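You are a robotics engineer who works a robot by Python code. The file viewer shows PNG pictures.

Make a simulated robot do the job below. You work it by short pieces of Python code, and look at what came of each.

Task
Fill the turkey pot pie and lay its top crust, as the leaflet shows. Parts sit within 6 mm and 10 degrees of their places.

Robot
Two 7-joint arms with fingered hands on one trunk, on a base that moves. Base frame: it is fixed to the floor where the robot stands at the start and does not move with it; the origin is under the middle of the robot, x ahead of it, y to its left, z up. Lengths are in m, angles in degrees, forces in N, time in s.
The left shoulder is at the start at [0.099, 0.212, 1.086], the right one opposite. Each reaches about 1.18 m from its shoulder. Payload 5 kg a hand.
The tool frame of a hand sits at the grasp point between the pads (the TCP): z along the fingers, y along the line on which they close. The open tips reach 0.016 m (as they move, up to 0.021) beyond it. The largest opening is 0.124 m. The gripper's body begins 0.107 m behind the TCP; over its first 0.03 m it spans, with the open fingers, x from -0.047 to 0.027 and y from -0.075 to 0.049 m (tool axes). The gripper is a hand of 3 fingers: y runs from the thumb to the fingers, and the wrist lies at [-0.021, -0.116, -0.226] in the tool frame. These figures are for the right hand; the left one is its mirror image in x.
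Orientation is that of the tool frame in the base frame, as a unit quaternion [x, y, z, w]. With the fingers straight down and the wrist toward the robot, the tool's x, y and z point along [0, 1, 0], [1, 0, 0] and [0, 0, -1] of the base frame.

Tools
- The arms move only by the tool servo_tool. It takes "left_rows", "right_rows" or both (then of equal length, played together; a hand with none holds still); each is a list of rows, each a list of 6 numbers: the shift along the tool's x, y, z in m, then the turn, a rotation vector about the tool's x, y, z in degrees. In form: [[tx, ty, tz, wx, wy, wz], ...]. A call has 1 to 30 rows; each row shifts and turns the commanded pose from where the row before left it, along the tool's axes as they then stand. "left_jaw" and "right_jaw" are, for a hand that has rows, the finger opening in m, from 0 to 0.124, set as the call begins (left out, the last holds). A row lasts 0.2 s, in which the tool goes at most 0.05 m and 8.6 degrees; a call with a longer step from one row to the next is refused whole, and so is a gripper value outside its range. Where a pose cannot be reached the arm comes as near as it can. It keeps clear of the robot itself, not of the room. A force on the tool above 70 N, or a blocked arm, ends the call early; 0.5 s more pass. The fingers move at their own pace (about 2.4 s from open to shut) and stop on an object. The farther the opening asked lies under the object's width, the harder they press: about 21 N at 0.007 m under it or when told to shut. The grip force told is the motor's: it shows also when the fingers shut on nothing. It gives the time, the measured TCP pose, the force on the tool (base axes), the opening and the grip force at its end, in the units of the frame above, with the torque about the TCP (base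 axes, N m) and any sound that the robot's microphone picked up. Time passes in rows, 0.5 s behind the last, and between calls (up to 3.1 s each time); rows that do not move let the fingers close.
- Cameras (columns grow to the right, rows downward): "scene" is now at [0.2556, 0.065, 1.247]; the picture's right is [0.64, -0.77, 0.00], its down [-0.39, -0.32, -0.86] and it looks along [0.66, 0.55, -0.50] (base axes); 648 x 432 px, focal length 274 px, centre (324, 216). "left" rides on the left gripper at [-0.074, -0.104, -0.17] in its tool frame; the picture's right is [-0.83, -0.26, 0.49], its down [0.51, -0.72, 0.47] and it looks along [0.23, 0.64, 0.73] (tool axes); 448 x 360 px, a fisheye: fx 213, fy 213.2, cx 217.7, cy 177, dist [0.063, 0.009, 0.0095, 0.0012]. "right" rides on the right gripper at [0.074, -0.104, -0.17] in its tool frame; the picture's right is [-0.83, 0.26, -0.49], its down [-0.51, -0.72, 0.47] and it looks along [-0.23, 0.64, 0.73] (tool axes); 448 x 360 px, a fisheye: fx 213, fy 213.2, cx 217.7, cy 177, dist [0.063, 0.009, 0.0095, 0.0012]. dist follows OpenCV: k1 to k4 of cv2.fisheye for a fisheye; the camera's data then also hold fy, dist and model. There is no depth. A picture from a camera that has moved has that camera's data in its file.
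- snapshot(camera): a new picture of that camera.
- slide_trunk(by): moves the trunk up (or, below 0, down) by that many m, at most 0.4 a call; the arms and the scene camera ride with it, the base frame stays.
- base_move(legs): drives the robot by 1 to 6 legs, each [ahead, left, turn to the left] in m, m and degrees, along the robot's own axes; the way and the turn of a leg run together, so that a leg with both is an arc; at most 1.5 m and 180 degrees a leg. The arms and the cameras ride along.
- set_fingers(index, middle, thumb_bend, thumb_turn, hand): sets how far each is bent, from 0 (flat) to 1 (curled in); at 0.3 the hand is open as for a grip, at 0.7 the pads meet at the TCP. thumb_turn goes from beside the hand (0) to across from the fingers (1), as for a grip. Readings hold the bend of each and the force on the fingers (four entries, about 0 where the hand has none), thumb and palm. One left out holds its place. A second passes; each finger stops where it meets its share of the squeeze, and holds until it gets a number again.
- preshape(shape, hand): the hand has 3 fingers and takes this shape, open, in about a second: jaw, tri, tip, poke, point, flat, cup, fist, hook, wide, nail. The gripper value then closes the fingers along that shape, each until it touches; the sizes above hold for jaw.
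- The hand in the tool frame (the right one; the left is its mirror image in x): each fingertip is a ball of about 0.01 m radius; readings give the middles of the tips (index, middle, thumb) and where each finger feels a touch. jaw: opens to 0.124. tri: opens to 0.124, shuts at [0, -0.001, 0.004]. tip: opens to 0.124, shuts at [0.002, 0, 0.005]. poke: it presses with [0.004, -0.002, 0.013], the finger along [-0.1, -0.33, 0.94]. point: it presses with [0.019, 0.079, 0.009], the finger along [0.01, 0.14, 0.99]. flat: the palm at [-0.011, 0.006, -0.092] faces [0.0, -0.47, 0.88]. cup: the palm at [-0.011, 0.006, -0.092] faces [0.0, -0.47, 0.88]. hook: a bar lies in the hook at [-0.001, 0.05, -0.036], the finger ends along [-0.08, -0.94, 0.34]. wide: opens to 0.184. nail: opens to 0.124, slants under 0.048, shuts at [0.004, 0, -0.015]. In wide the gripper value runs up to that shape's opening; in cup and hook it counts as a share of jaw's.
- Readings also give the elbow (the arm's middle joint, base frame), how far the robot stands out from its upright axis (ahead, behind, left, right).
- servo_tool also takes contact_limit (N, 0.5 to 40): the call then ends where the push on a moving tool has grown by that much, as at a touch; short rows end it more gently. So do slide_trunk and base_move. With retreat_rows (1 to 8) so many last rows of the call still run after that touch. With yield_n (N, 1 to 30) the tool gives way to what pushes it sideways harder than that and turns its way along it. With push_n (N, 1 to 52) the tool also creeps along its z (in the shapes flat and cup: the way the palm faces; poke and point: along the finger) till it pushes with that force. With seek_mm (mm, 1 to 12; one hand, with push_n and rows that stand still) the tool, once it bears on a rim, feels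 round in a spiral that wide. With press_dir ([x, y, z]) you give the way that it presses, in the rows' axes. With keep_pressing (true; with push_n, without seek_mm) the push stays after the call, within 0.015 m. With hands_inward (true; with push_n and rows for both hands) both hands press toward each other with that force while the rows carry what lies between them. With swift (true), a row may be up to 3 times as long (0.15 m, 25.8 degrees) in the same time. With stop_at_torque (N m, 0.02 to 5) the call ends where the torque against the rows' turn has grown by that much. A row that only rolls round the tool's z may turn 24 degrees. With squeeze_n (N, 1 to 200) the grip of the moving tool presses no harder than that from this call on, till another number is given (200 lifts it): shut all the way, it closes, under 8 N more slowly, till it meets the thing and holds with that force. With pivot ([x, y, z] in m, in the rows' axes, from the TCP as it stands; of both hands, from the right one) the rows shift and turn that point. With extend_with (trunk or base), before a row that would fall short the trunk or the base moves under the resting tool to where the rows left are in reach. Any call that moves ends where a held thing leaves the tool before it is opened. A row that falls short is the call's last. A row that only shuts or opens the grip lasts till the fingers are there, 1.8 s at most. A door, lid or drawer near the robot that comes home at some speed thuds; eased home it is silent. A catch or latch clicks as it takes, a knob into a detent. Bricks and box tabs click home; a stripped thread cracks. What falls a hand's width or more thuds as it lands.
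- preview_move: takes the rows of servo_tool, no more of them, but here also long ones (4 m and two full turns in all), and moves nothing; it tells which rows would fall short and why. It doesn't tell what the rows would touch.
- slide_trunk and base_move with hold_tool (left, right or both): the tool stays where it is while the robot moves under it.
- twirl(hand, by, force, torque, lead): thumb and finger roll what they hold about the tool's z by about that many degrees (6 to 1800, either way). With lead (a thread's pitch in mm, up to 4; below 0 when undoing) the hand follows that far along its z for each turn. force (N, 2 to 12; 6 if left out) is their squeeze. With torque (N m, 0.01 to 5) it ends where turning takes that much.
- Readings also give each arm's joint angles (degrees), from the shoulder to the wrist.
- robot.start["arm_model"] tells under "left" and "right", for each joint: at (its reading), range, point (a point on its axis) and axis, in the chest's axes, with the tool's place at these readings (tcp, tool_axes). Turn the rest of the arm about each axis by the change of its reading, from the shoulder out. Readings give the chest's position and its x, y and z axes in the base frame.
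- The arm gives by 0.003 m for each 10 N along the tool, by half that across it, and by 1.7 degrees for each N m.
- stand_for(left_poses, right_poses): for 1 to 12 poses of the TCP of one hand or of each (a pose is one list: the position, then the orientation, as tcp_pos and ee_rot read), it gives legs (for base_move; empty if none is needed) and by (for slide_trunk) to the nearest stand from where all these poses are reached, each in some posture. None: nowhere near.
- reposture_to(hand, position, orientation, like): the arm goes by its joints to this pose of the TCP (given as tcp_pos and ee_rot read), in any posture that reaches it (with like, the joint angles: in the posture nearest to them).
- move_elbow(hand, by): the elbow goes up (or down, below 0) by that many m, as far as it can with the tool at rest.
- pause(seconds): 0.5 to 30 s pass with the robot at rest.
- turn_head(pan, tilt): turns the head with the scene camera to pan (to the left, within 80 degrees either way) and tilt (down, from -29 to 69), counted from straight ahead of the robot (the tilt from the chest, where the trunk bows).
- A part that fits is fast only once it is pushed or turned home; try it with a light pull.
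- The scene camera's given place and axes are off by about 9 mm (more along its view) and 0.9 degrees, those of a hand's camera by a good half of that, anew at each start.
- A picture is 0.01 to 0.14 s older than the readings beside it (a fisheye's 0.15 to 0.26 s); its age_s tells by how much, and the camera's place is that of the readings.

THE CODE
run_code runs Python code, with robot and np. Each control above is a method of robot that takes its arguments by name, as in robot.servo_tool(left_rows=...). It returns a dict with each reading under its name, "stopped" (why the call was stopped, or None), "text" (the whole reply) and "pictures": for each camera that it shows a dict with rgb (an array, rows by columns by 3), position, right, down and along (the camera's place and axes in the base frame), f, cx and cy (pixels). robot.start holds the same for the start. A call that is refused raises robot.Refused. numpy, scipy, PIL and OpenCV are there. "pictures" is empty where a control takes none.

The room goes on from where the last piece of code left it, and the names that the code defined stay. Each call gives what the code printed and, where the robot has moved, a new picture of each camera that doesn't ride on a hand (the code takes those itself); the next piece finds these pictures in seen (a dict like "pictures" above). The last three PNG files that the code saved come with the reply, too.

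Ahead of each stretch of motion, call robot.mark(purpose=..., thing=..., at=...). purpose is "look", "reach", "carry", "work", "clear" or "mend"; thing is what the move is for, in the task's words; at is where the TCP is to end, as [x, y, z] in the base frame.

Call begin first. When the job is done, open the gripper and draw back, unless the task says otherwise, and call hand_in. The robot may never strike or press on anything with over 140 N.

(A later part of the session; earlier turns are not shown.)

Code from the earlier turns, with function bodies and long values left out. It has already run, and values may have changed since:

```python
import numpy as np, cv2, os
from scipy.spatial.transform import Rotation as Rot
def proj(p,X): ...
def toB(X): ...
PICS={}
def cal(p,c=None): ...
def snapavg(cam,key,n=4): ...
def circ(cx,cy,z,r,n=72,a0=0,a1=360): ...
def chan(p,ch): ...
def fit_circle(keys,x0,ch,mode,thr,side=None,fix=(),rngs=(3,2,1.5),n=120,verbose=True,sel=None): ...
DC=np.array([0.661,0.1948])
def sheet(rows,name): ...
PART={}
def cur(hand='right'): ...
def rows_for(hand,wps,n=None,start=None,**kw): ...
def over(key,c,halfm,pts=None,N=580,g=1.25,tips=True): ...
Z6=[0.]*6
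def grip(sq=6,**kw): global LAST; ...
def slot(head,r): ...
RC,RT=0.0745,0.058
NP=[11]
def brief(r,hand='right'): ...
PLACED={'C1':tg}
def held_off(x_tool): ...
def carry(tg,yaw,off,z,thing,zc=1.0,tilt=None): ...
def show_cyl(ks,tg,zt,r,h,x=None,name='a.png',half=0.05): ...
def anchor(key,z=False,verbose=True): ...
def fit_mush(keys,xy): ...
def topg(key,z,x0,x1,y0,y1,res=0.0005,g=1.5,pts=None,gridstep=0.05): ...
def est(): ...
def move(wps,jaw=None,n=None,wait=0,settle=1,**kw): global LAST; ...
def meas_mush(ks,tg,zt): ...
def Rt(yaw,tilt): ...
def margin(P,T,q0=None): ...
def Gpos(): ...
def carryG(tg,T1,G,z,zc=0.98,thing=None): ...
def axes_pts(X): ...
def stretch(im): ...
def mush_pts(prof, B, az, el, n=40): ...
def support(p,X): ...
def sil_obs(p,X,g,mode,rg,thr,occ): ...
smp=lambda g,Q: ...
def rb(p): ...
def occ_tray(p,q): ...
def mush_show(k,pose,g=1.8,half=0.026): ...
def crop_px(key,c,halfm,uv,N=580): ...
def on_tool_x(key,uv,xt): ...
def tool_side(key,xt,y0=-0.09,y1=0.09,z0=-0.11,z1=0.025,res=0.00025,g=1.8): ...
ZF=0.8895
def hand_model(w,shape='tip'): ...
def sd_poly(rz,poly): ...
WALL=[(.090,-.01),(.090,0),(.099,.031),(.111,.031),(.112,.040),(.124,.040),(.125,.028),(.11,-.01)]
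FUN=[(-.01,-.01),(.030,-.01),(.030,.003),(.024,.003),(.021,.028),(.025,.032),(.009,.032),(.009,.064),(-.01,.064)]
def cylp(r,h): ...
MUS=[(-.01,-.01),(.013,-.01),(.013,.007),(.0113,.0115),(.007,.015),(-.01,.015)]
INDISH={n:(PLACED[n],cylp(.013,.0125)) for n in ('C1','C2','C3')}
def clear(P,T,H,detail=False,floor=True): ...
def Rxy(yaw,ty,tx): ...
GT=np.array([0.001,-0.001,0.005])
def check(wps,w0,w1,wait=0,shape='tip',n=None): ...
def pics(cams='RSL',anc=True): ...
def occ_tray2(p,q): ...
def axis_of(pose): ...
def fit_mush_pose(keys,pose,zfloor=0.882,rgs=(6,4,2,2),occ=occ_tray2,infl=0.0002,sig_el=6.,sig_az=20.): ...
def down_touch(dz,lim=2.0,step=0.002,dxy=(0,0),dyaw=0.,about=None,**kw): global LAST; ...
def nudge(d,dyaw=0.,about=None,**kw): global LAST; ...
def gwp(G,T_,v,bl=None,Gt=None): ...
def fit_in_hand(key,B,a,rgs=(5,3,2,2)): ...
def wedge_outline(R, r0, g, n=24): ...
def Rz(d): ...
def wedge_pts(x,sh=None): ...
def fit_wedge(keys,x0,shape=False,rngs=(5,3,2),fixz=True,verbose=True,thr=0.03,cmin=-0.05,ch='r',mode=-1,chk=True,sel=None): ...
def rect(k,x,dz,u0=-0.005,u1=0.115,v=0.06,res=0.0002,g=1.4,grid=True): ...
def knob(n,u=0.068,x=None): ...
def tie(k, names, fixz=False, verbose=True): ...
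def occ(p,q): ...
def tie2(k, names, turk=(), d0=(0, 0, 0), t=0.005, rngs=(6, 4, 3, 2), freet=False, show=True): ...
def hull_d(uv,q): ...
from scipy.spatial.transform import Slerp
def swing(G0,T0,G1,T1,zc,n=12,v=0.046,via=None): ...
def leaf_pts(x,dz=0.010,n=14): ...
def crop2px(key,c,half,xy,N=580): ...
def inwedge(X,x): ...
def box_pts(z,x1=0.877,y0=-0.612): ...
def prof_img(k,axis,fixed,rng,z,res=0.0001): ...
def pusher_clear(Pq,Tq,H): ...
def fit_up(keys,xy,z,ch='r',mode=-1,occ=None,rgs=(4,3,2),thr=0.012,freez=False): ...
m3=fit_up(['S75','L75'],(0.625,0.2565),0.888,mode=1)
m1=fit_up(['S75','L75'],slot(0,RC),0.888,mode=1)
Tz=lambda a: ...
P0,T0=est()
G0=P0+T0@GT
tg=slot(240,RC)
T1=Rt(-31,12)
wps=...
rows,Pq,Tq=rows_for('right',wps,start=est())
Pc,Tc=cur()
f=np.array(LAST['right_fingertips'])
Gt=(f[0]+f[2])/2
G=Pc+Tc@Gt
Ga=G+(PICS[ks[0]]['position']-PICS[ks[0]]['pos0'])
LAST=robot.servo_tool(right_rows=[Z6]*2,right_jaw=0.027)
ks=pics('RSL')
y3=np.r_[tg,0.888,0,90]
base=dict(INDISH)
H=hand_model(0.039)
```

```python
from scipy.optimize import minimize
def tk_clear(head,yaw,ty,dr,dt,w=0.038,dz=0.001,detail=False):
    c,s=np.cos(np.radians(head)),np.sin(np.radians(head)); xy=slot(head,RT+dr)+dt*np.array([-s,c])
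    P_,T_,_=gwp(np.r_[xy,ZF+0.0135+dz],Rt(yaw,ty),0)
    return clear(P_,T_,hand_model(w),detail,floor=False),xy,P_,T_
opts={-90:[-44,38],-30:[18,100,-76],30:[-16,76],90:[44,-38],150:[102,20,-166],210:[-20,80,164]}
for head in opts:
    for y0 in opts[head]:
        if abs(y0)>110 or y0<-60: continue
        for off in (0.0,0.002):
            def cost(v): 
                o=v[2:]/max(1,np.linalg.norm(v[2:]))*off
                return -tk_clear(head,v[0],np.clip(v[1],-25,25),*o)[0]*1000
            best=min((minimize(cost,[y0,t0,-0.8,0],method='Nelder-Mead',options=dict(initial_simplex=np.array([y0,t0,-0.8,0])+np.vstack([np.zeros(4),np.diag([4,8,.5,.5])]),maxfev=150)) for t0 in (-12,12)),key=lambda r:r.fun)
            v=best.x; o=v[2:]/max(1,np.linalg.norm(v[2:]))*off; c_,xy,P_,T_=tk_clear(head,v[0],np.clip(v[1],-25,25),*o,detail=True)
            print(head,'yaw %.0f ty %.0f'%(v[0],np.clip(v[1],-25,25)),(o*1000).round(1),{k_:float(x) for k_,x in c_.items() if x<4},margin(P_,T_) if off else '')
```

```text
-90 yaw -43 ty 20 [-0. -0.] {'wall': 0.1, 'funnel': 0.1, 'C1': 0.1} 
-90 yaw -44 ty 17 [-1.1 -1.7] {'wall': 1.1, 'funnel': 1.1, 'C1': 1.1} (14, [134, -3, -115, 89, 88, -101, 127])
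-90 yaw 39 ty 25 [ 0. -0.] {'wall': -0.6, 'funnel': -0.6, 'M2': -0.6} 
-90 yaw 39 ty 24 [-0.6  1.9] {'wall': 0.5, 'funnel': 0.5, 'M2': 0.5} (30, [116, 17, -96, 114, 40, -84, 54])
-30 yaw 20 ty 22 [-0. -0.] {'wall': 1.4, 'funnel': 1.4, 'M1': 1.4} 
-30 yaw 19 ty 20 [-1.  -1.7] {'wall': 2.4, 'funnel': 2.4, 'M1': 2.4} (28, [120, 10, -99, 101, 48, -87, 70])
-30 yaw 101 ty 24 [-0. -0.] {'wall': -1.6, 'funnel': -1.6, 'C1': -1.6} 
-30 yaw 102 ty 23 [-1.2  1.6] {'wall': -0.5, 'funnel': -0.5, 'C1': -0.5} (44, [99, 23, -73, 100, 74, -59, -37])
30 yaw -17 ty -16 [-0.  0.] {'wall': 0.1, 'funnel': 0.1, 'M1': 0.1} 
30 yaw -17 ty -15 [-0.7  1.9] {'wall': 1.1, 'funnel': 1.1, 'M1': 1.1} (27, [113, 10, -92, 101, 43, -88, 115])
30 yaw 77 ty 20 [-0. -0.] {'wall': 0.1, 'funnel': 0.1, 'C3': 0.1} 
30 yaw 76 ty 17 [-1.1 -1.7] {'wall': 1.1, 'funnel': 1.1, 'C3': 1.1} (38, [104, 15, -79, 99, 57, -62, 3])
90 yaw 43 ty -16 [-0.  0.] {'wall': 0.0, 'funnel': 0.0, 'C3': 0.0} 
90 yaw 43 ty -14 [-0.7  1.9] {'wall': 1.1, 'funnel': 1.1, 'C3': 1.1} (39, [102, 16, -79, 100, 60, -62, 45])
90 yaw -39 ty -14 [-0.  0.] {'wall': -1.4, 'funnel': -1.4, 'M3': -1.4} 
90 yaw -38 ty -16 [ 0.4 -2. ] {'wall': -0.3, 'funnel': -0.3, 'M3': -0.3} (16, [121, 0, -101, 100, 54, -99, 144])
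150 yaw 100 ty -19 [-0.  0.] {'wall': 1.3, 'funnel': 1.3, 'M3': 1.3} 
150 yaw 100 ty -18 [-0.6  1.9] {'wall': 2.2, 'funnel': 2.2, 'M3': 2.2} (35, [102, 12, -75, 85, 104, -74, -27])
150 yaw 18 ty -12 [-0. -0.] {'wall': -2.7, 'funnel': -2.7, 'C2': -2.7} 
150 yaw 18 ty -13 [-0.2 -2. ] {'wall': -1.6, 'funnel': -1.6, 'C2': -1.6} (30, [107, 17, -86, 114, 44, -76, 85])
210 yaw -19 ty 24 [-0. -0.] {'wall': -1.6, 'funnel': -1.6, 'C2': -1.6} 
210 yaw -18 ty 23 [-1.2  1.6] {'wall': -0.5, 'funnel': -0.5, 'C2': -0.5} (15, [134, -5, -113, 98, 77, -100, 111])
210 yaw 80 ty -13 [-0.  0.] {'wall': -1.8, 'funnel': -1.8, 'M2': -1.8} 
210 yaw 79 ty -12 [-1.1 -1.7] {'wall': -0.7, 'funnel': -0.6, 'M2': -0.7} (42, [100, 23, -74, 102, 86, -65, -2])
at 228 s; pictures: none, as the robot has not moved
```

```python
def leave_and_reach(xy,yaw,ty,z,thing,jaw=None,wait=0,zc=0.985,via=None,Gt=None,T1=None,zend=None,dry=False):
    P0,T0=est(); Gt=GT if Gt is None else Gt; G0=P0+T0@Gt; T1=Rt(yaw,ty) if T1 is None else T1; G1=np.r_[xy,z]; sl=Slerp([0,1],Rot.from_matrix([T0,T1]))
    via=np.array([min(0.665,G0[0]*0.5+0.33),-0.03]) if via is None else np.array(via)
    fr=np.linalg.norm(via-G0[:2]); fr/=fr+np.linalg.norm(via-G1[:2])
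    g=lambda *a:gwp(*a,Gt=Gt)
    wps=[g(G0+[0,0,0.016],T0,0.010,0.0001),g(np.r_[G0[:2],zc-0.005],T0,0.04,0.02),g(np.r_[via,zc],sl(fr).as_matrix(),0.048,0.08),g(np.r_[G1[:2],max(z+0.035,0.95)],T1,0.048,0.025),g(G1+[0,0,0.010],T1,0.03,0.0001),g(G1,T1,0.010)]
    rows,Pq,Tq=rows_for('right',wps,start=est()); w0=float(LAST['right_grip_width'])
    if Gt is GT: check(wps,w0,jaw or w0)
    pc=pusher_clear(Pq,Tq,hand_model(jaw or w0)); print('pusher',pc); assert pc>8
    if dry: return wps
    robot.mark(purpose='reach',thing=thing,at=toB(np.r_[xy,zend or 0.897]-T1@Gt).tolist())
    move(wps,jaw=jaw,wait=wait)
def fit_tk(keys,x0,free_z=False,rngs=(6,4,2)):
    def sel(k,X):
        p=cal(PICS[k]); c=X.mean(0); u=proj(p,c+(X-c)*0.75); uo=proj(p,c+(X-c)*1.12); lum=chan(p,'lum'); ref=np.percentile(smp(lum,u),70)
        return (smp(lum,u)>ref-0.25)&(smp(chan(p,'gr'),u)>0.72)
    return fit_circle(keys,x0,'b',-1,0.02,fix=(3,) if free_z else (2,3),rngs=rngs,n=60,sel=sel)
def look_tk(name,ties=None):
    NP[0]+=1; k='R%d'%NP[0]; snapavg('right',k,n=3); Pc,Tc=cur(); G=Pc+Tc@GT
    d=tie2(k,ties,t=0.006) if ties else np.array([0,0,0.0015]); dz=0.5*d[2]+0.5*0.0015
    x=fit_tk([k],np.r_[PART[name][:2]+d[:2],0.897+dz,0.0188]); print('G',G.round(4),'delta mm',((x[:3]-G)*1000).round(1))
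    sheet([[over(k,x[:3],0.06,circ(*x,36),g=1.1)]],'a.png'); return x,G
leave_and_reach(PART['T1'][:2],68,17,0.922,'turkey piece')
x,G=look_tk('T1',['LC','BD'])
```

```text
rows 20 {'wall': 5.6, 'funnel': 40.9, 'floor': 4.9, 'C1': 27.6, 'C2': 27.0, 'C3': 126.9, 'M1': 95.3, 'M3': 89.4, 'M2': 1.9}
pusher 30.0
rows 21 t 232.9 stop  P [ 0.7961 -0.2735  0.9278] rd [ 0.7961 -0.2738  0.9267] yaw 67.9 F [ 0.2 -0.3 -0.9] w 0.0235 ff [0.0, 0.0, 0.0, 0.0, 0.0, 0.0] q [137, 58, -118, 99, 106, -36, -41]
    ['right_fingertips: [[0.0024, 0.023, 0.0062], [-0.013, -0.0028, -0.0573], [-0.0001, -0.0252, 0.0039]]']
    err mm [-1.   2.3  0.7] deg [-0.29  0.18 -0.09]
R103 shift mm [-0.6 -1.  -0. ] t 6.0 [(76, 0.47), (76, 0.37)]
[ 0.797  -0.279   0.8977  0.0188] {'R103': (46, 0.1, 0.36)}
G [ 0.7962 -0.2747  0.9227] delta mm [  0.8  -4.3 -24.9]
at 233 s; pictures: scene, a.png
```

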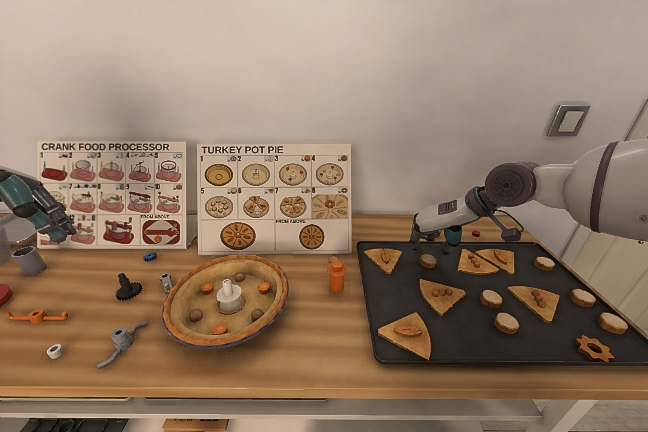

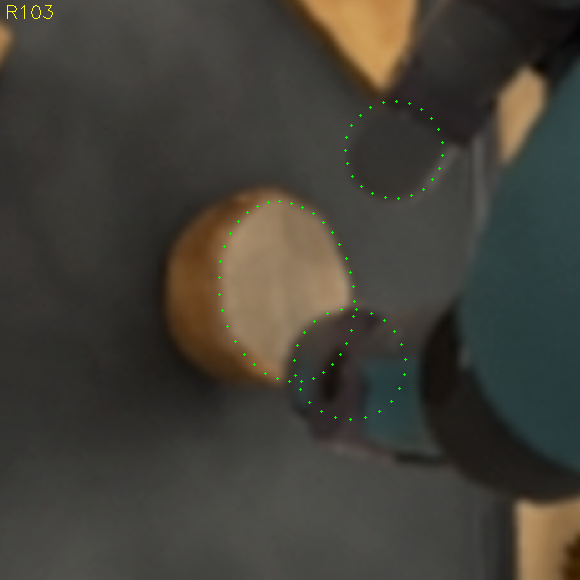

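```python
def pinch_tk(x,G,jaw=0.047,sq=6,step=0.004):
    global Gt
    dd=x[:3]-G; down_touch(-dd[2]+0.005,lim=1.5,step=step,dxy=dd[:2],right_jaw=jaw)
    grip(sq)
    NP[0]+=1; k='R%d'%NP[0]; snapavg('right',k,n=3); Pc,Tc=cur(); f=np.array(LAST['right_fingertips']); Gt=(f[0]+f[2])/2; G=Pc+Tc@Gt
    x2=fit_tk([k],np.r_[G[:2],G[2]+0.002,0.0188],rngs=(5,3,2)); off=Tc.T@(x2[:3]-Pc); print('G',G.round(4),'dist',np.linalg.norm(f[0]-f[2]).round(4),'top centre - G mm',((x2[:3]-G)*1000).round(1),'in tool',off.round(4))
    sheet([[over(k,x2[:3],0.05,circ(*x2,36),g=1.3)]],'a.png'); return off
off=pinch_tk(x,G)
```

```text
t 235.1 stop stopped in row 8 (right hand): the force on the tool changed P [ 0.7991 -0.2806  0.9017] rd [ 0.7972 -0.2814  0.9009] yaw 67.9 F [ 0.1  0.4 -0.8] w 0.0471 ff [0.1, 0.1, 0.1, 0.1, 0.0, 0.1] q [134, 58, -117, 98, 105, -34, -42]
    ['right_fingertips: [[0.001, 0.0329, 0.0052], [-0.013, -0.0028, -0.0573], [-0.0006, -0.0338, 0.0041]]']
t 236.5 stop  P [ 0.7988 -0.2808  0.902 ] rd [ 0.7969 -0.2815  0.9011] yaw 67.9 F [0.2 0.  0.8] w 0.0356 ff [5.2, 0.0, 0.0, 0.0, 4.9, 0.1] q [134, 58, -117, 98, 105, -34, -42]
    ['right_mean force: [0.13, 0.02, 0.21]', 'right_fingertips: [[0.0013, 0.028, 0.0052], [-0.0132, -0.0056, -0.0627], [0.0001, -0.027, 0.0034]]', 'right_touch: [[0.002, 0.0212, 0.0053], -, [0.0021, -0.019, 0.0029]]']
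[ 0.797  -0.2794  0.8997  0.0188] {'R104': (56, 0.5, 0.56)}
G [ 0.7996 -0.2805  0.8977] dist 0.055 top centre - G mm [-2.5  1.1  2. ] in tool [0.0028 0.0006 0.0016]
at 236 s; pictures: scene, a.png
```

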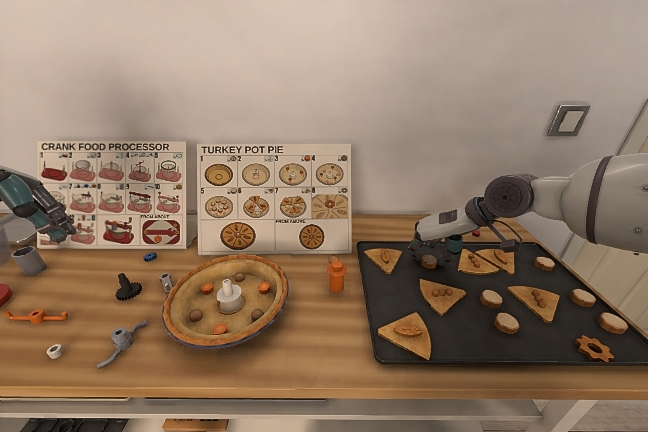

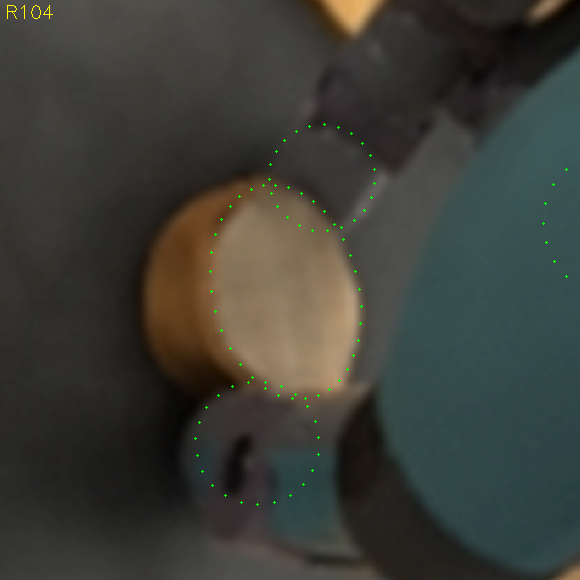

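```python
def plan_tk(head,yaw0,ty,off,w):
    H=hand_model(w+0.003); tg=slot(head,RT)
    def pose(v):
        T_=Rt(v[0],ty); P_=np.r_[tg+v[1:]*0.001,ZF+0.0135+0.002+0.001]-T_@off; return P_,T_
    def cost(v): return -min(clear(*pose(v),H,floor=False)*1000,1.5)+0.12*(v[1]**2+v[2]**2)
    r=minimize(cost,[yaw0,0,0],method='Nelder-Mead',options=dict(initial_simplex=np.array([yaw0,0,0.])+np.vstack([np.zeros(3),np.diag([3,1,1])])))
    P_,T_=pose(r.x); print('yaw %.1f'%r.x[0],'offset mm',r.x[1:].round(1),{k_:float(x) for k_,x in clear(P_,T_,H,True,False).items() if x<5})
    return tg+r.x[1:]*0.001,T_
def carry_tk(aim,T1,off,thing='turkey piece',zc=0.985,via=None,zstop=0.9135):
    P0,T0=est(); G0=P0+T0@off; sl=Slerp([0,1],Rot.from_matrix([T0,T1])); g=lambda *a:gwp(*a,Gt=off)
    via=np.array([0.665,-0.03]) if via is None else np.array(via); fr=np.linalg.norm(via-G0[:2]); fr/=fr+np.linalg.norm(via-aim)
    wps=[g(G0+[0,0,0.014],T0,0.014,0.0001),g(np.r_[G0[:2],0.95],T0,0.04,0.025),g(np.r_[via,zc],sl(fr).as_matrix(),0.048,0.08),g(np.r_[aim,zc],T1,0.048,0.02),g(np.r_[aim,0.938],T1,0.026,0.0001),g(np.r_[aim,zstop+0.004],T1,0.010)]
    rows,Pq,Tq=rows_for('right',wps,start=est()); w=float(LAST['right_grip_width']); check(wps,0.035,0.035)
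    Ht=np.array([np.r_[off+Rt(0,0).T@np.r_[0.013*np.cos(a),0.013*np.sin(a),-0.008],0.008] for a in np.arange(8)*np.pi/4])
    print('pusher',pusher_clear(Pq,Tq,np.vstack([hand_model(0.035),Ht])),'load vs funnel',min(clear(P_,T_,Ht,True,False)['funnel'] for P_,T_ in zip(Pq,Tq)))
    robot.mark(purpose='carry',thing=thing,at=toB(np.r_[aim,0.905]-T1@off).tolist())
    move(wps)
def look_held(aim,off,cams='RSL'):
    ks=pics(cams); Pc,Tc=cur(); X=Pc+Tc@off+(PICS[ks[0]]['position']-PICS[ks[0]]['pos0'])
    x=fit_tk(ks,np.r_[X,0.0188],free_z=True,rngs=(4,3,2)); print('by hand',X.round(4),'aim',aim.round(4),'aim - seen mm',((aim-x[:2])*1000).round(1),'aim - hand mm',((aim-X[:2])*1000).round(1))
    sheet([[over(k_,x[:3],0.055,circ(*aim,x[2],0.0188,36),tips=False,g=1.3) for k_ in ks]],'a.png'); return x,X
aim,T1=plan_tk(30,76,17,off,0.0345)
carry_tk(aim,T1,off)
x,X=look_held(aim,off)
```

```text
yaw 78.6 offset mm [-0.1 -1.1] {'wall': 1.5, 'funnel': 4.9, 'C3': 1.5}
rows 19 {'wall': 5.6, 'funnel': 8.5, 'floor': -2.7, 'C1': 37.4, 'C2': 95.0, 'C3': 8.3, 'M1': 13.5, 'M3': 74.7, 'M2': 75.4}
pusher 15.8 load vs funnel 13.9
rows 20 t 240.8 stop  P [0.7148 0.2198 0.922 ] rd [0.715  0.2189 0.9215] yaw 78.4 F [-0.4  1.  -0.1] w 0.0355 ff [5.1, 0.0, 0.1, 0.0, 4.9, 0.1] q [135, 13, -114, 98, 74, -33, 14]
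    ['right_fingertips: [[0.0013, 0.028, 0.0052], [-0.0126, -0.0037, -0.0714], [0.0001, -0.027, 0.0034]]', 'right_touch: [[0.0022, 0.0205, 0.0053], -, [0.0022, -0.0187, 0.0031]]']
    err mm [ 1.7 -1.8  2.2] deg [ 0.15 -0.05 -0.19]
R105 anchor mm [-2.4  0.6 -0.7] (101, 0)
S105 [-0.7  0.2] L105 [-0.9  2.8] [0.714  0.223  0.9154 0.0188] {'R105': (55, 0.22, 0.23), 'S105': (53, 0.2, 0.21), 'L105': (9, 0.55, 0.55)}
by hand [0.7104 0.2215 0.919 ] aim [0.7111 0.2227] aim - seen mm [-2.9 -0.3] aim - hand mm [0.7 1.2]
at 241 s; pictures: scene, a.png
```

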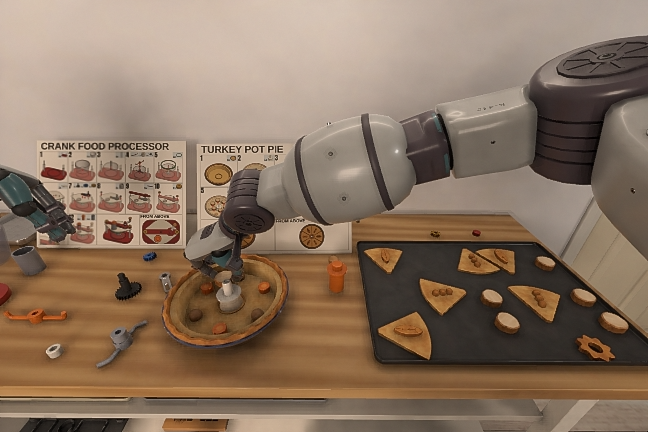

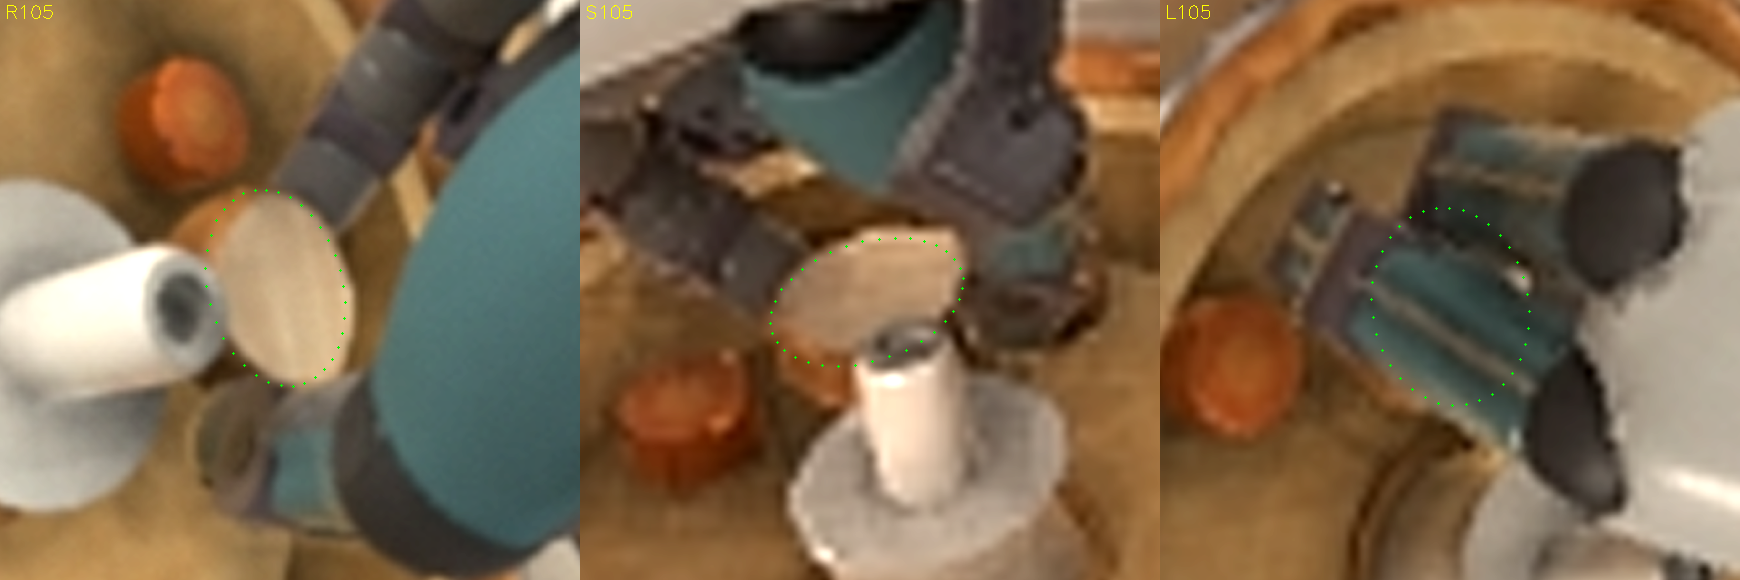

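```python
down_touch(0.017,lim=1.5,step=0.0025,dxy=(-0.0003,0.0008))
def look_down(aim,cams='RS',ztop=0.9035):
    ks=pics(cams); Pc,Tc=cur(); X=Pc+Tc@off+(PICS[ks[0]]['position']-PICS[ks[0]]['pos0'])
    x=fit_tk(ks,np.r_[X[:2],ztop,0.0188],rngs=(4,3,2)); print('by hand',X.round(4),'aim - seen mm',((aim-x[:2])*1000).round(1))
    pts=np.vstack([circ(*aim,ztop,0.0188,36)]+[circ(*PLACED[n],0.9,0.0128,20) for n in ('C1','C2','C3')])
    sheet([[over(k_,x[:3],0.06,pts,tips=False,g=1.3) for k_ in ks]],'a.png'); return x
x=look_down(aim,'RSL')
```

```text
t 242.8 stop stopped in row 7 (right hand): the force on the tool changed P [0.7135 0.2231 0.908 ] rd [0.7135 0.2218 0.9087] yaw 78.4 F [ 0.3 -0.3  0. ] w 0.0354 ff [5.2, 0.0, 0.1, 0.0, 5.0, 0.0] q [133, 12, -114, 98, 72, -33, 16]
    ['right_fingertips: [[0.0013, 0.028, 0.0052], [-0.0126, -0.0037, -0.0714], [0.0001, -0.027, 0.0034]]', 'right_touch: [[0.0024, 0.0211, 0.0056], -, [0.0022, -0.0192, 0.0031]]']
R106 anchor mm [-2.4 -0.8 -0.2] (100, 0)
S106 [-0.5  0.1] L106 [-1.2  2.7] [0.7108 0.2237 0.9035 0.0188] {'R106': (44, 0.07, 0.3), 'S106': (53, 0.03, 0.76), 'L106': (14, -1.11, 1.39)}
by hand [0.7091 0.2233 0.9055] aim - seen mm [ 0.3 -1. ]
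at 243 s; pictures: scene, a.png
```

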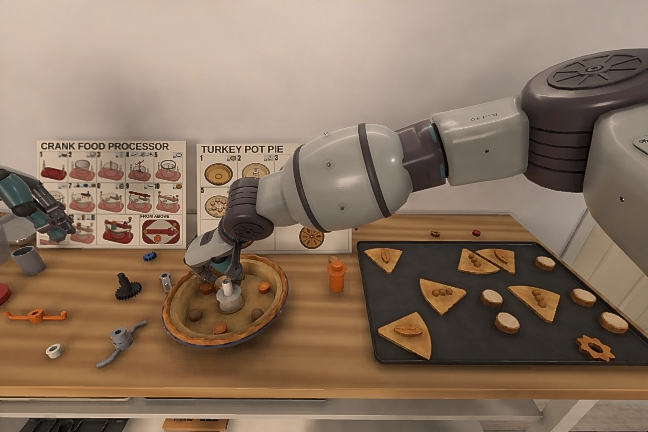

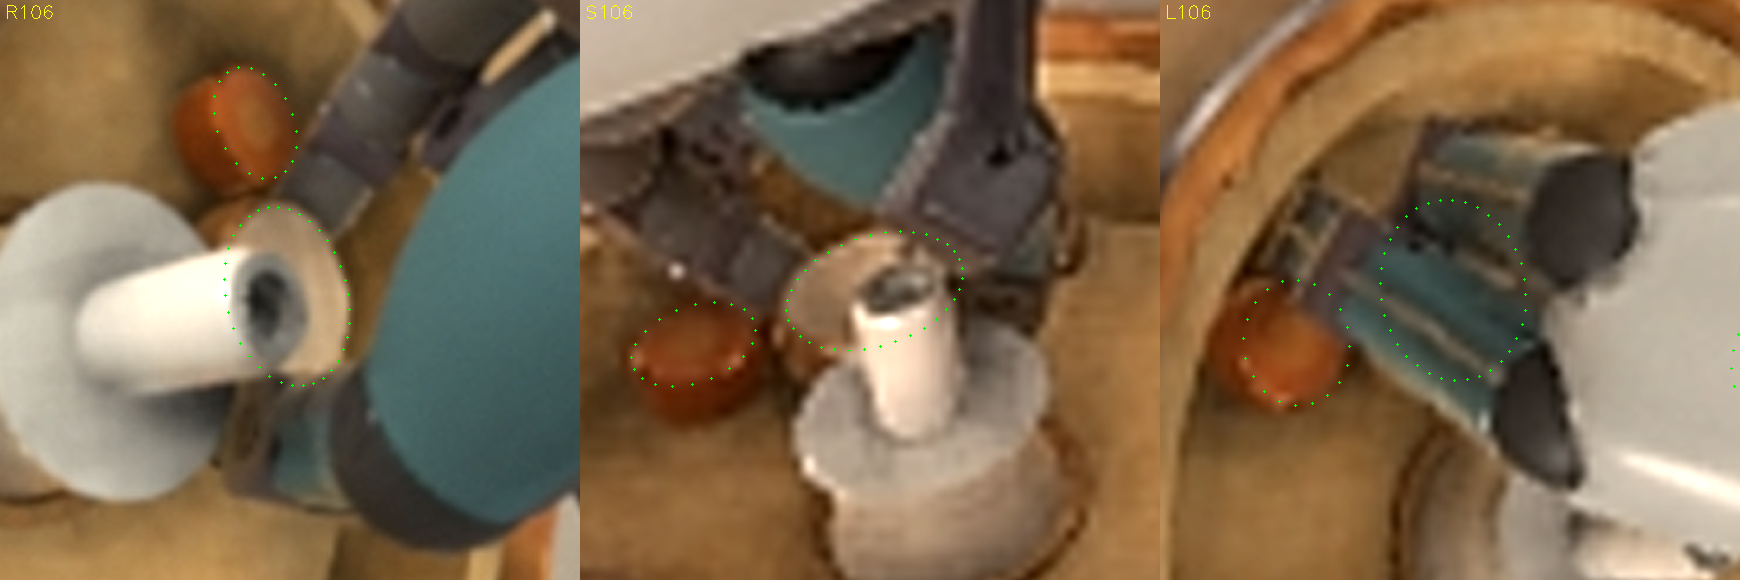

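```python
def placed_tk(name,x): PLACED[name]=x[:2].copy(); INDISH[name]=(x[:2].copy(),cylp(0.020,0.016))
placed_tk('K30',x)
leave_and_reach(PART['T4'][:2],22,20,0.916,'turkey piece',jaw=0.040,wait=2)
x,G=look_tk('T4',['LB','BE'])
def dish_view(name='b.png',extra=None):
    ks=pics('SL'); pts=[circ(*slot(h,RT),0.9035,0.0188,30) for h in range(-90,270,60)]+[circ(*slot(h,RC),0.9,0.0128,20) for h in (-60,60,180)]+[circ(*slot(h,RC),0.8925,0.013,20) for h in (0,120,240)]
    sheet([[over(k_,np.r_[DC,0.9],0.105,np.vstack(pts),tips=False,g=1.2,N=800) for k_ in ks]],name); return ks
ks=dish_view()
```

```text
rows 24 {'wall': 0.1, 'funnel': 5.2, 'floor': 4.1, 'C1': 29.0, 'C2': 91.1, 'C3': 1.7, 'M1': 8.6, 'M3': 72.4, 'M2': 70.2, 'K30': 0.3}
pusher 23.3
rows 27 t 248.6 stop  P [ 0.7847 -0.5709  0.9213] rd [ 0.7846 -0.5706  0.9214] yaw 22.2 F [-0.1 -0.5 -0.6] w 0.0397 ff [0.0, 0.0, 0.0, 0.0, 0.1, 0.0] q [139, 75, -120, 95, 73, -41, 1]
    ['right_fingertips: [[0.001, 0.0301, 0.0053], [-0.0134, -0.0039, -0.0572], [0.0004, -0.0297, 0.0027]]']
    err mm [-0.4  1.4  0.2] deg [-0.26  0.03  0.15]
R107 shift mm [-0.9 -2.6 -3.1] t 6.0 [(76, 0.39), (76, 0.32)]
[ 0.7804 -0.5737  0.8962  0.0188] {'R107': (44, 0.34, 0.37)}
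G [ 0.7841 -0.572   0.9162] delta mm [ -3.7  -1.8 -20. ]
S108 [-0.3  0.3] L108 [-1.2  2.2]
at 249 s; pictures: scene, a.png, b.png
```

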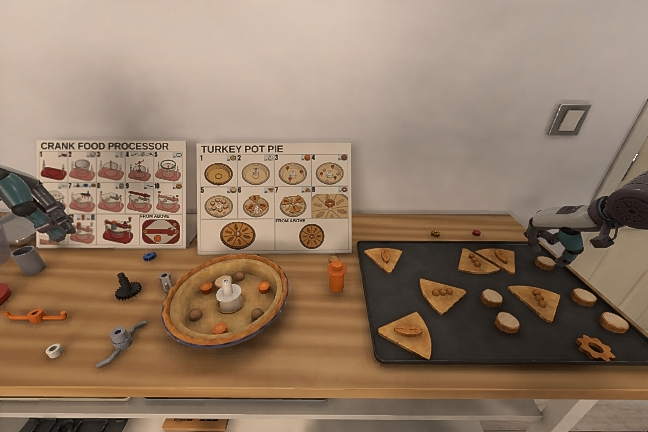

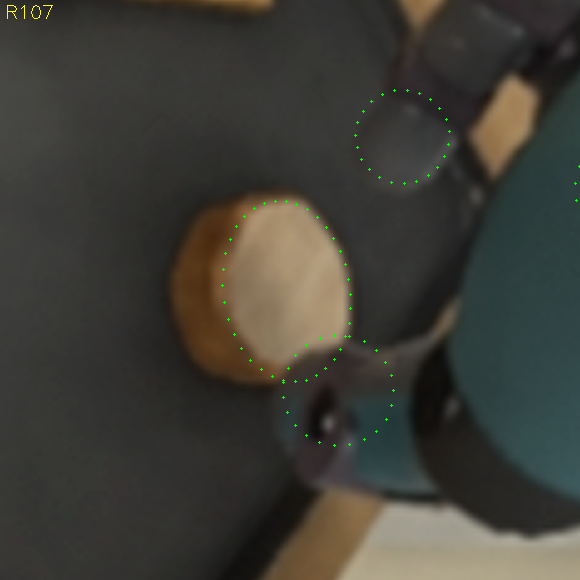

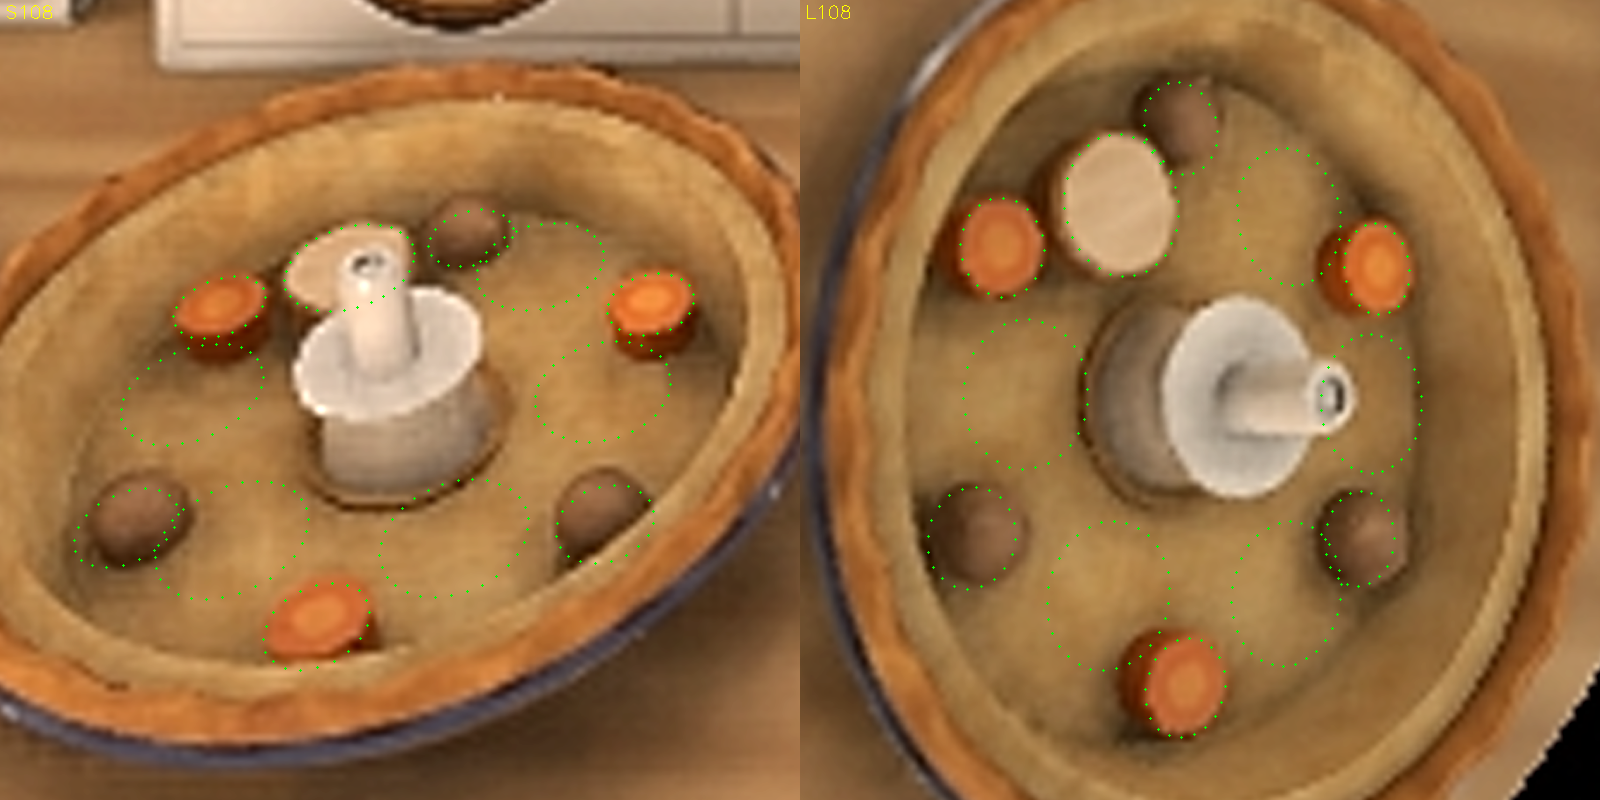

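```python
x[:2]+=[0.0005,-0.0002]
off=pinch_tk(x,G,jaw=0.046)
```

```text
t 250.6 stop stopped in row 7 (right hand): the force on the tool changed P [ 0.7828 -0.5731  0.9018] rd [ 0.7826 -0.5744  0.9013] yaw 22.2 F [-0.2 -0.4  0.5] w 0.045 ff [0.0, 0.0, 0.0, 0.1, 0.1, 0.1] q [137, 75, -120, 95, 71, -39, 2]
    ['right_fingertips: [[0.001, 0.031, 0.0048], [-0.0134, -0.0039, -0.0572], [0.0003, -0.0344, 0.0032]]']
t 251.9 stop  P [ 0.7825 -0.5731  0.9019] rd [ 0.7823 -0.5744  0.9014] yaw 22.2 F [ 0.6 -0.1  0.6] w 0.0357 ff [6.0, 0.1, 0.0, 0.0, 5.0, 0.1] q [137, 75, -120, 95, 71, -39, 2]
    ['right_mean force: [0.29, 0.17, 0.56]', 'right_fingertips: [[0.0009, 0.0272, 0.0051], [-0.0114, -0.0053, -0.0637], [-0.0006, -0.0291, 0.0029]]', 'right_touch: [[0.0018, 0.0211, 0.0074], -, [0.0001, -0.0198, 0.0039]]']
[ 0.7806 -0.5752  0.9001  0.0188] {'R109': (50, 0.29, 0.41)}
G [ 0.7821 -0.5746  0.8981] dist 0.0564 top centre - G mm [-1.5 -0.6  2. ] in tool [-0.0005 -0.0025  0.0021]
at 252 s; pictures: scene, a.png
```

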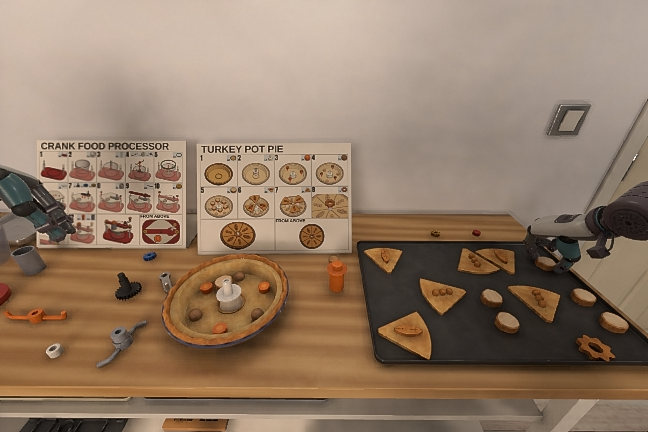

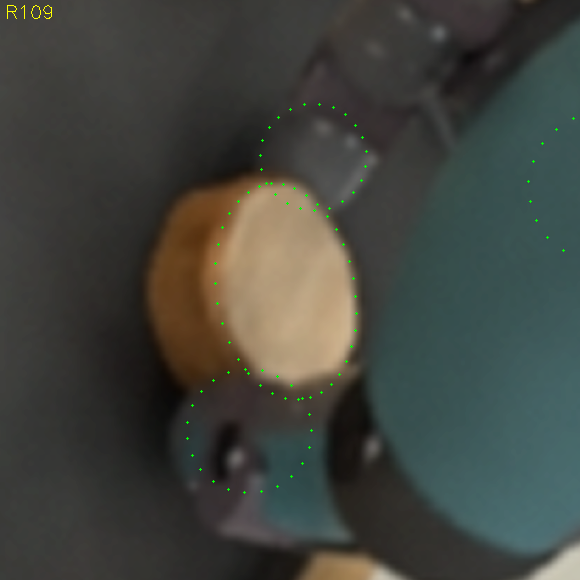

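```python
def refine_off(off):
    t_=np.array([LAST['right_touch'][0],LAST['right_touch'][2]]); o=off.copy(); o[1]=0.4*off[1]+0.6*t_[:,1].mean(); o[2]+=0.0007; o[0]-=0.0002; print('off',o.round(4)); return o
off=refine_off(off)
aim,T1=plan_tk(-30,19,20,off,0.0355)
carry_tk(aim,T1,off)
x,X=look_held(aim,off)
```

```text
off [-0.0007 -0.0006  0.0028]
yaw 19.3 offset mm [-0.3 -0.9] {'wall': 1.5, 'funnel': 1.5, 'M1': 1.5}
rows 24 {'wall': 6.0, 'funnel': 5.6, 'floor': -2.4, 'C1': 11.4, 'C2': 72.4, 'C3': 71.5, 'M1': 9.0, 'M3': 90.3, 'M2': 41.0, 'K30': 28.5}
pusher 15.4 load vs funnel 14.9
rows 25 t 257.4 stop  P [0.7119 0.1672 0.9228] rd [0.7133 0.1658 0.9232] yaw 19.4 F [-0.   0.2 -0.6] w 0.0361 ff [3.4, 0.0, 0.0, 0.0, 3.4, 0.0] q [130, 8, -108, 101, 55, -80, 75]
    ['right_fingertips: [[0.0009, 0.0272, 0.0051], [-0.0117, -0.0032, -0.0659], [-0.0006, -0.0291, 0.0029]]', 'right_touch: [[0.0014, 0.0199, 0.0042], -, [0.0002, -0.02, 0.0045]]']
    err mm [0.9 0.6 2.9] deg [ 0.17 -0.14  0.07]
R110 anchor mm [ 0.5  1.4 -0.9] (88, 0)
S110 [-0.3  0.3] L110 [-0.5  2.7] [0.714  0.1654 0.9171 0.0188] {'R110': (49, 0.35, 0.5), 'S110': (31, 0.16, 0.21), 'L110': (60, 0.2, 0.21)}
by hand [0.7123 0.1669 0.9194] aim [0.7109 0.1649] aim - seen mm [-3.1 -0.5] aim - hand mm [-1.4 -2. ]
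at 257 s; pictures: scene, a.png
```

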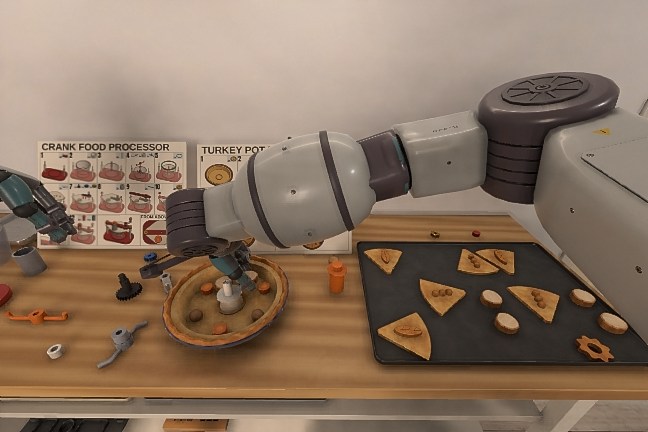

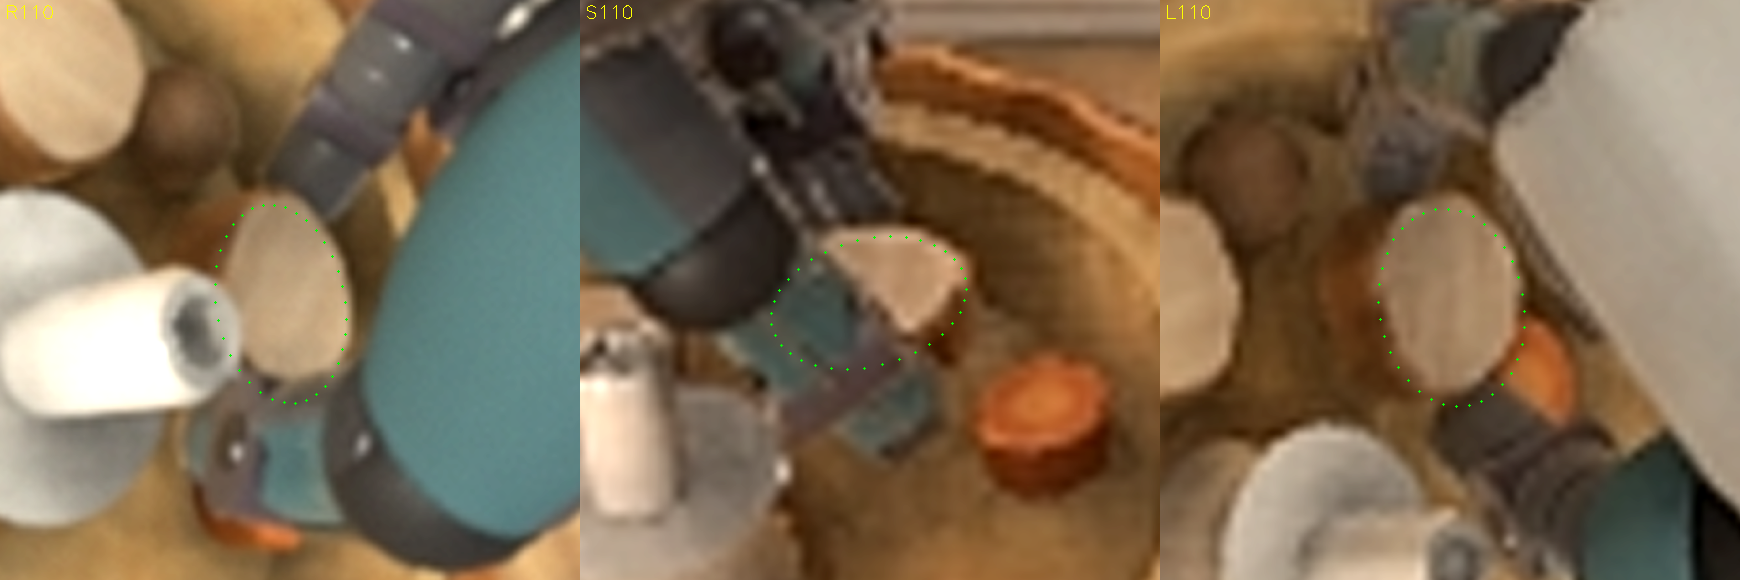

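```python
down_touch(0.017,lim=1.5,step=0.0025,dxy=(-0.0022,-0.001))
x=look_down(aim,'RSL')
```

```text
t 259.4 stop stopped in row 7 (right hand): the force on the tool changed P [0.7113 0.1639 0.9091] rd [0.7108 0.1638 0.9086] yaw 19.3 F [-0.3  0.4  0.2] w 0.0362 ff [3.6, 0.0, 0.1, 0.1, 3.4, 0.1] q [129, 8, -108, 101, 54, -80, 76]
    ['right_fingertips: [[0.0009, 0.0272, 0.0051], [-0.0118, -0.0039, -0.0654], [-0.0006, -0.0291, 0.0029]]', 'right_touch: [[0.002, 0.02, 0.006], -, [0.0002, -0.0198, 0.0042]]']
R111 anchor mm [-1.5  2.7 -1.9] (86, 0)
S111 [-0.5  0.3] L111 [-1.1  2.6] [0.7119 0.1645 0.9035 0.0188] {'R111': (25, 0.4, 0.55), 'S111': (32, 0.18, 0.21), 'L111': (58, 0.2, 0.2)}
by hand [0.7098 0.1649 0.9048] aim - seen mm [-0.9  0.4]
at 259 s; pictures: scene, a.png
```

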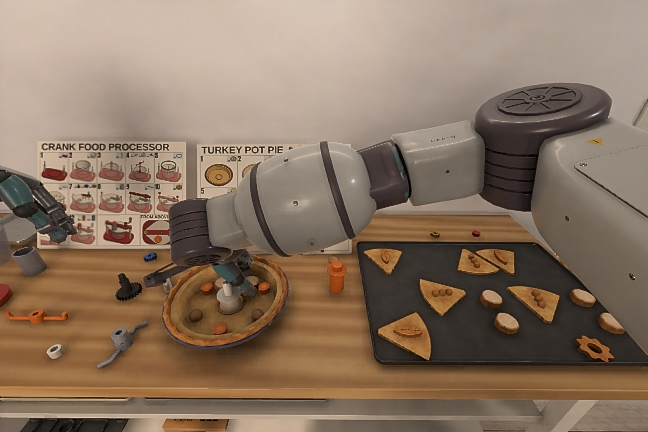

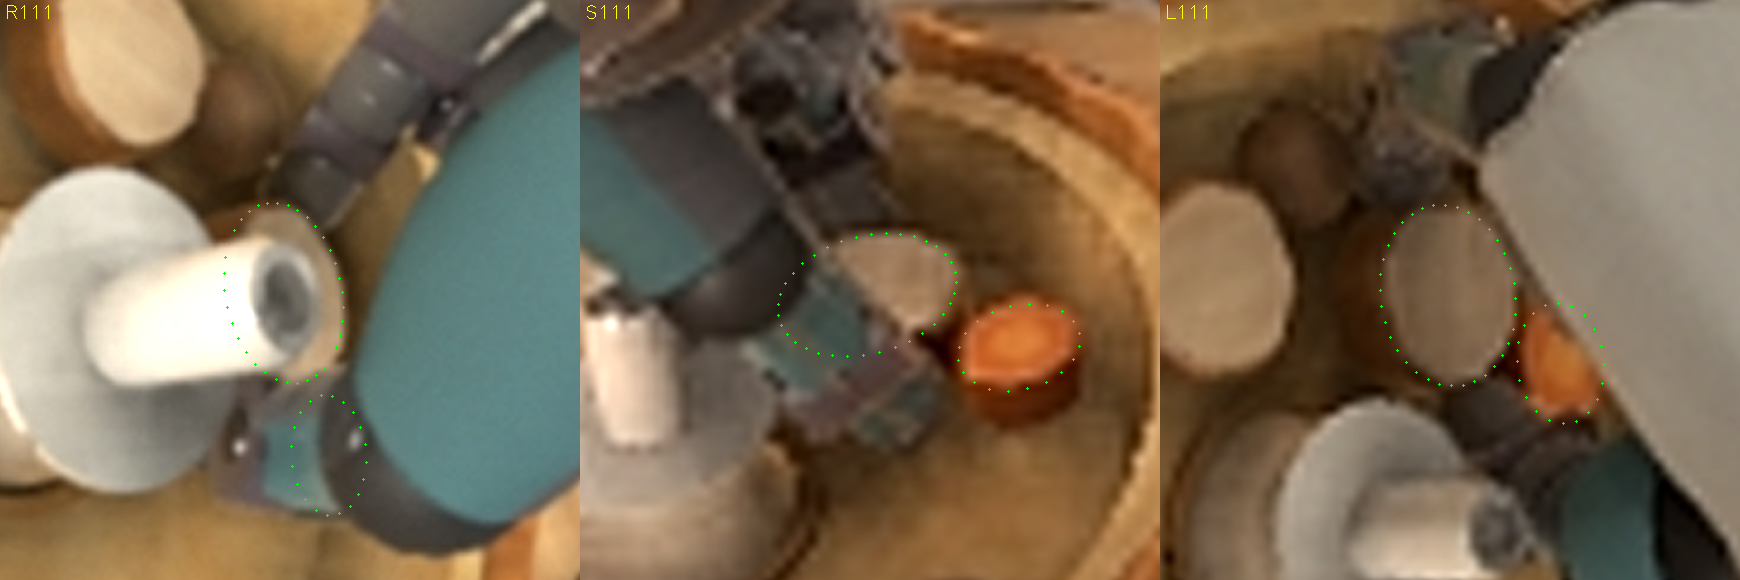

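```python
placed_tk('K-30',x)
print(margin(*gwp(np.r_[PART['T6'][:2],0.9],Rt(16,17),0)[:2]))
leave_and_reach(PART['T6'][:2],16,17,0.916,'turkey piece',jaw=0.0405,wait=2)
x,G=look_tk('T6',['BF'])
ks=dish_view()
```

```text
(27, [74, 98, -58, 117, 63, -41, 14])
rows 23 {'wall': 1.5, 'funnel': 3.2, 'floor': 4.8, 'C1': 6.7, 'C2': 67.0, 'C3': 69.2, 'M1': 2.9, 'M3': 87.0, 'M2': 31.2, 'K30': 27.1, 'K-30': -0.1}
pusher 20.9
rows 26 t 264.9 stop  P [ 0.6004 -0.5771  0.9201] rd [ 0.5988 -0.578   0.9195] yaw 15.6 F [ 0.4 -0.2 -0.5] w 0.0398 ff [0.0, 0.0, 0.0, 0.0, 0.0, 0.0] q [141, 98, -116, 118, 63, -52, 8]
    ['right_fingertips: [[0.0007, 0.0298, 0.0045], [-0.0133, -0.005, -0.0574], [0.0004, -0.031, 0.0033]]']
    err mm [-1.9  2.4 -1. ] deg [-0.12  0.04 -0.37]
R112 shift mm [-5.1 -1.2  4. ] t 6.0 [(76, 0.18)]
[ 0.5992 -0.5818  0.8997  0.0188] {'R112': (49, 0.59, 0.59)}
G [ 0.5996 -0.5779  0.915 ] delta mm [ -0.3  -3.9 -15.3]
S113 [-0.1  0.4] L113 [-0.7  3.1]
at 265 s; pictures: scene, a.png, b.png
```

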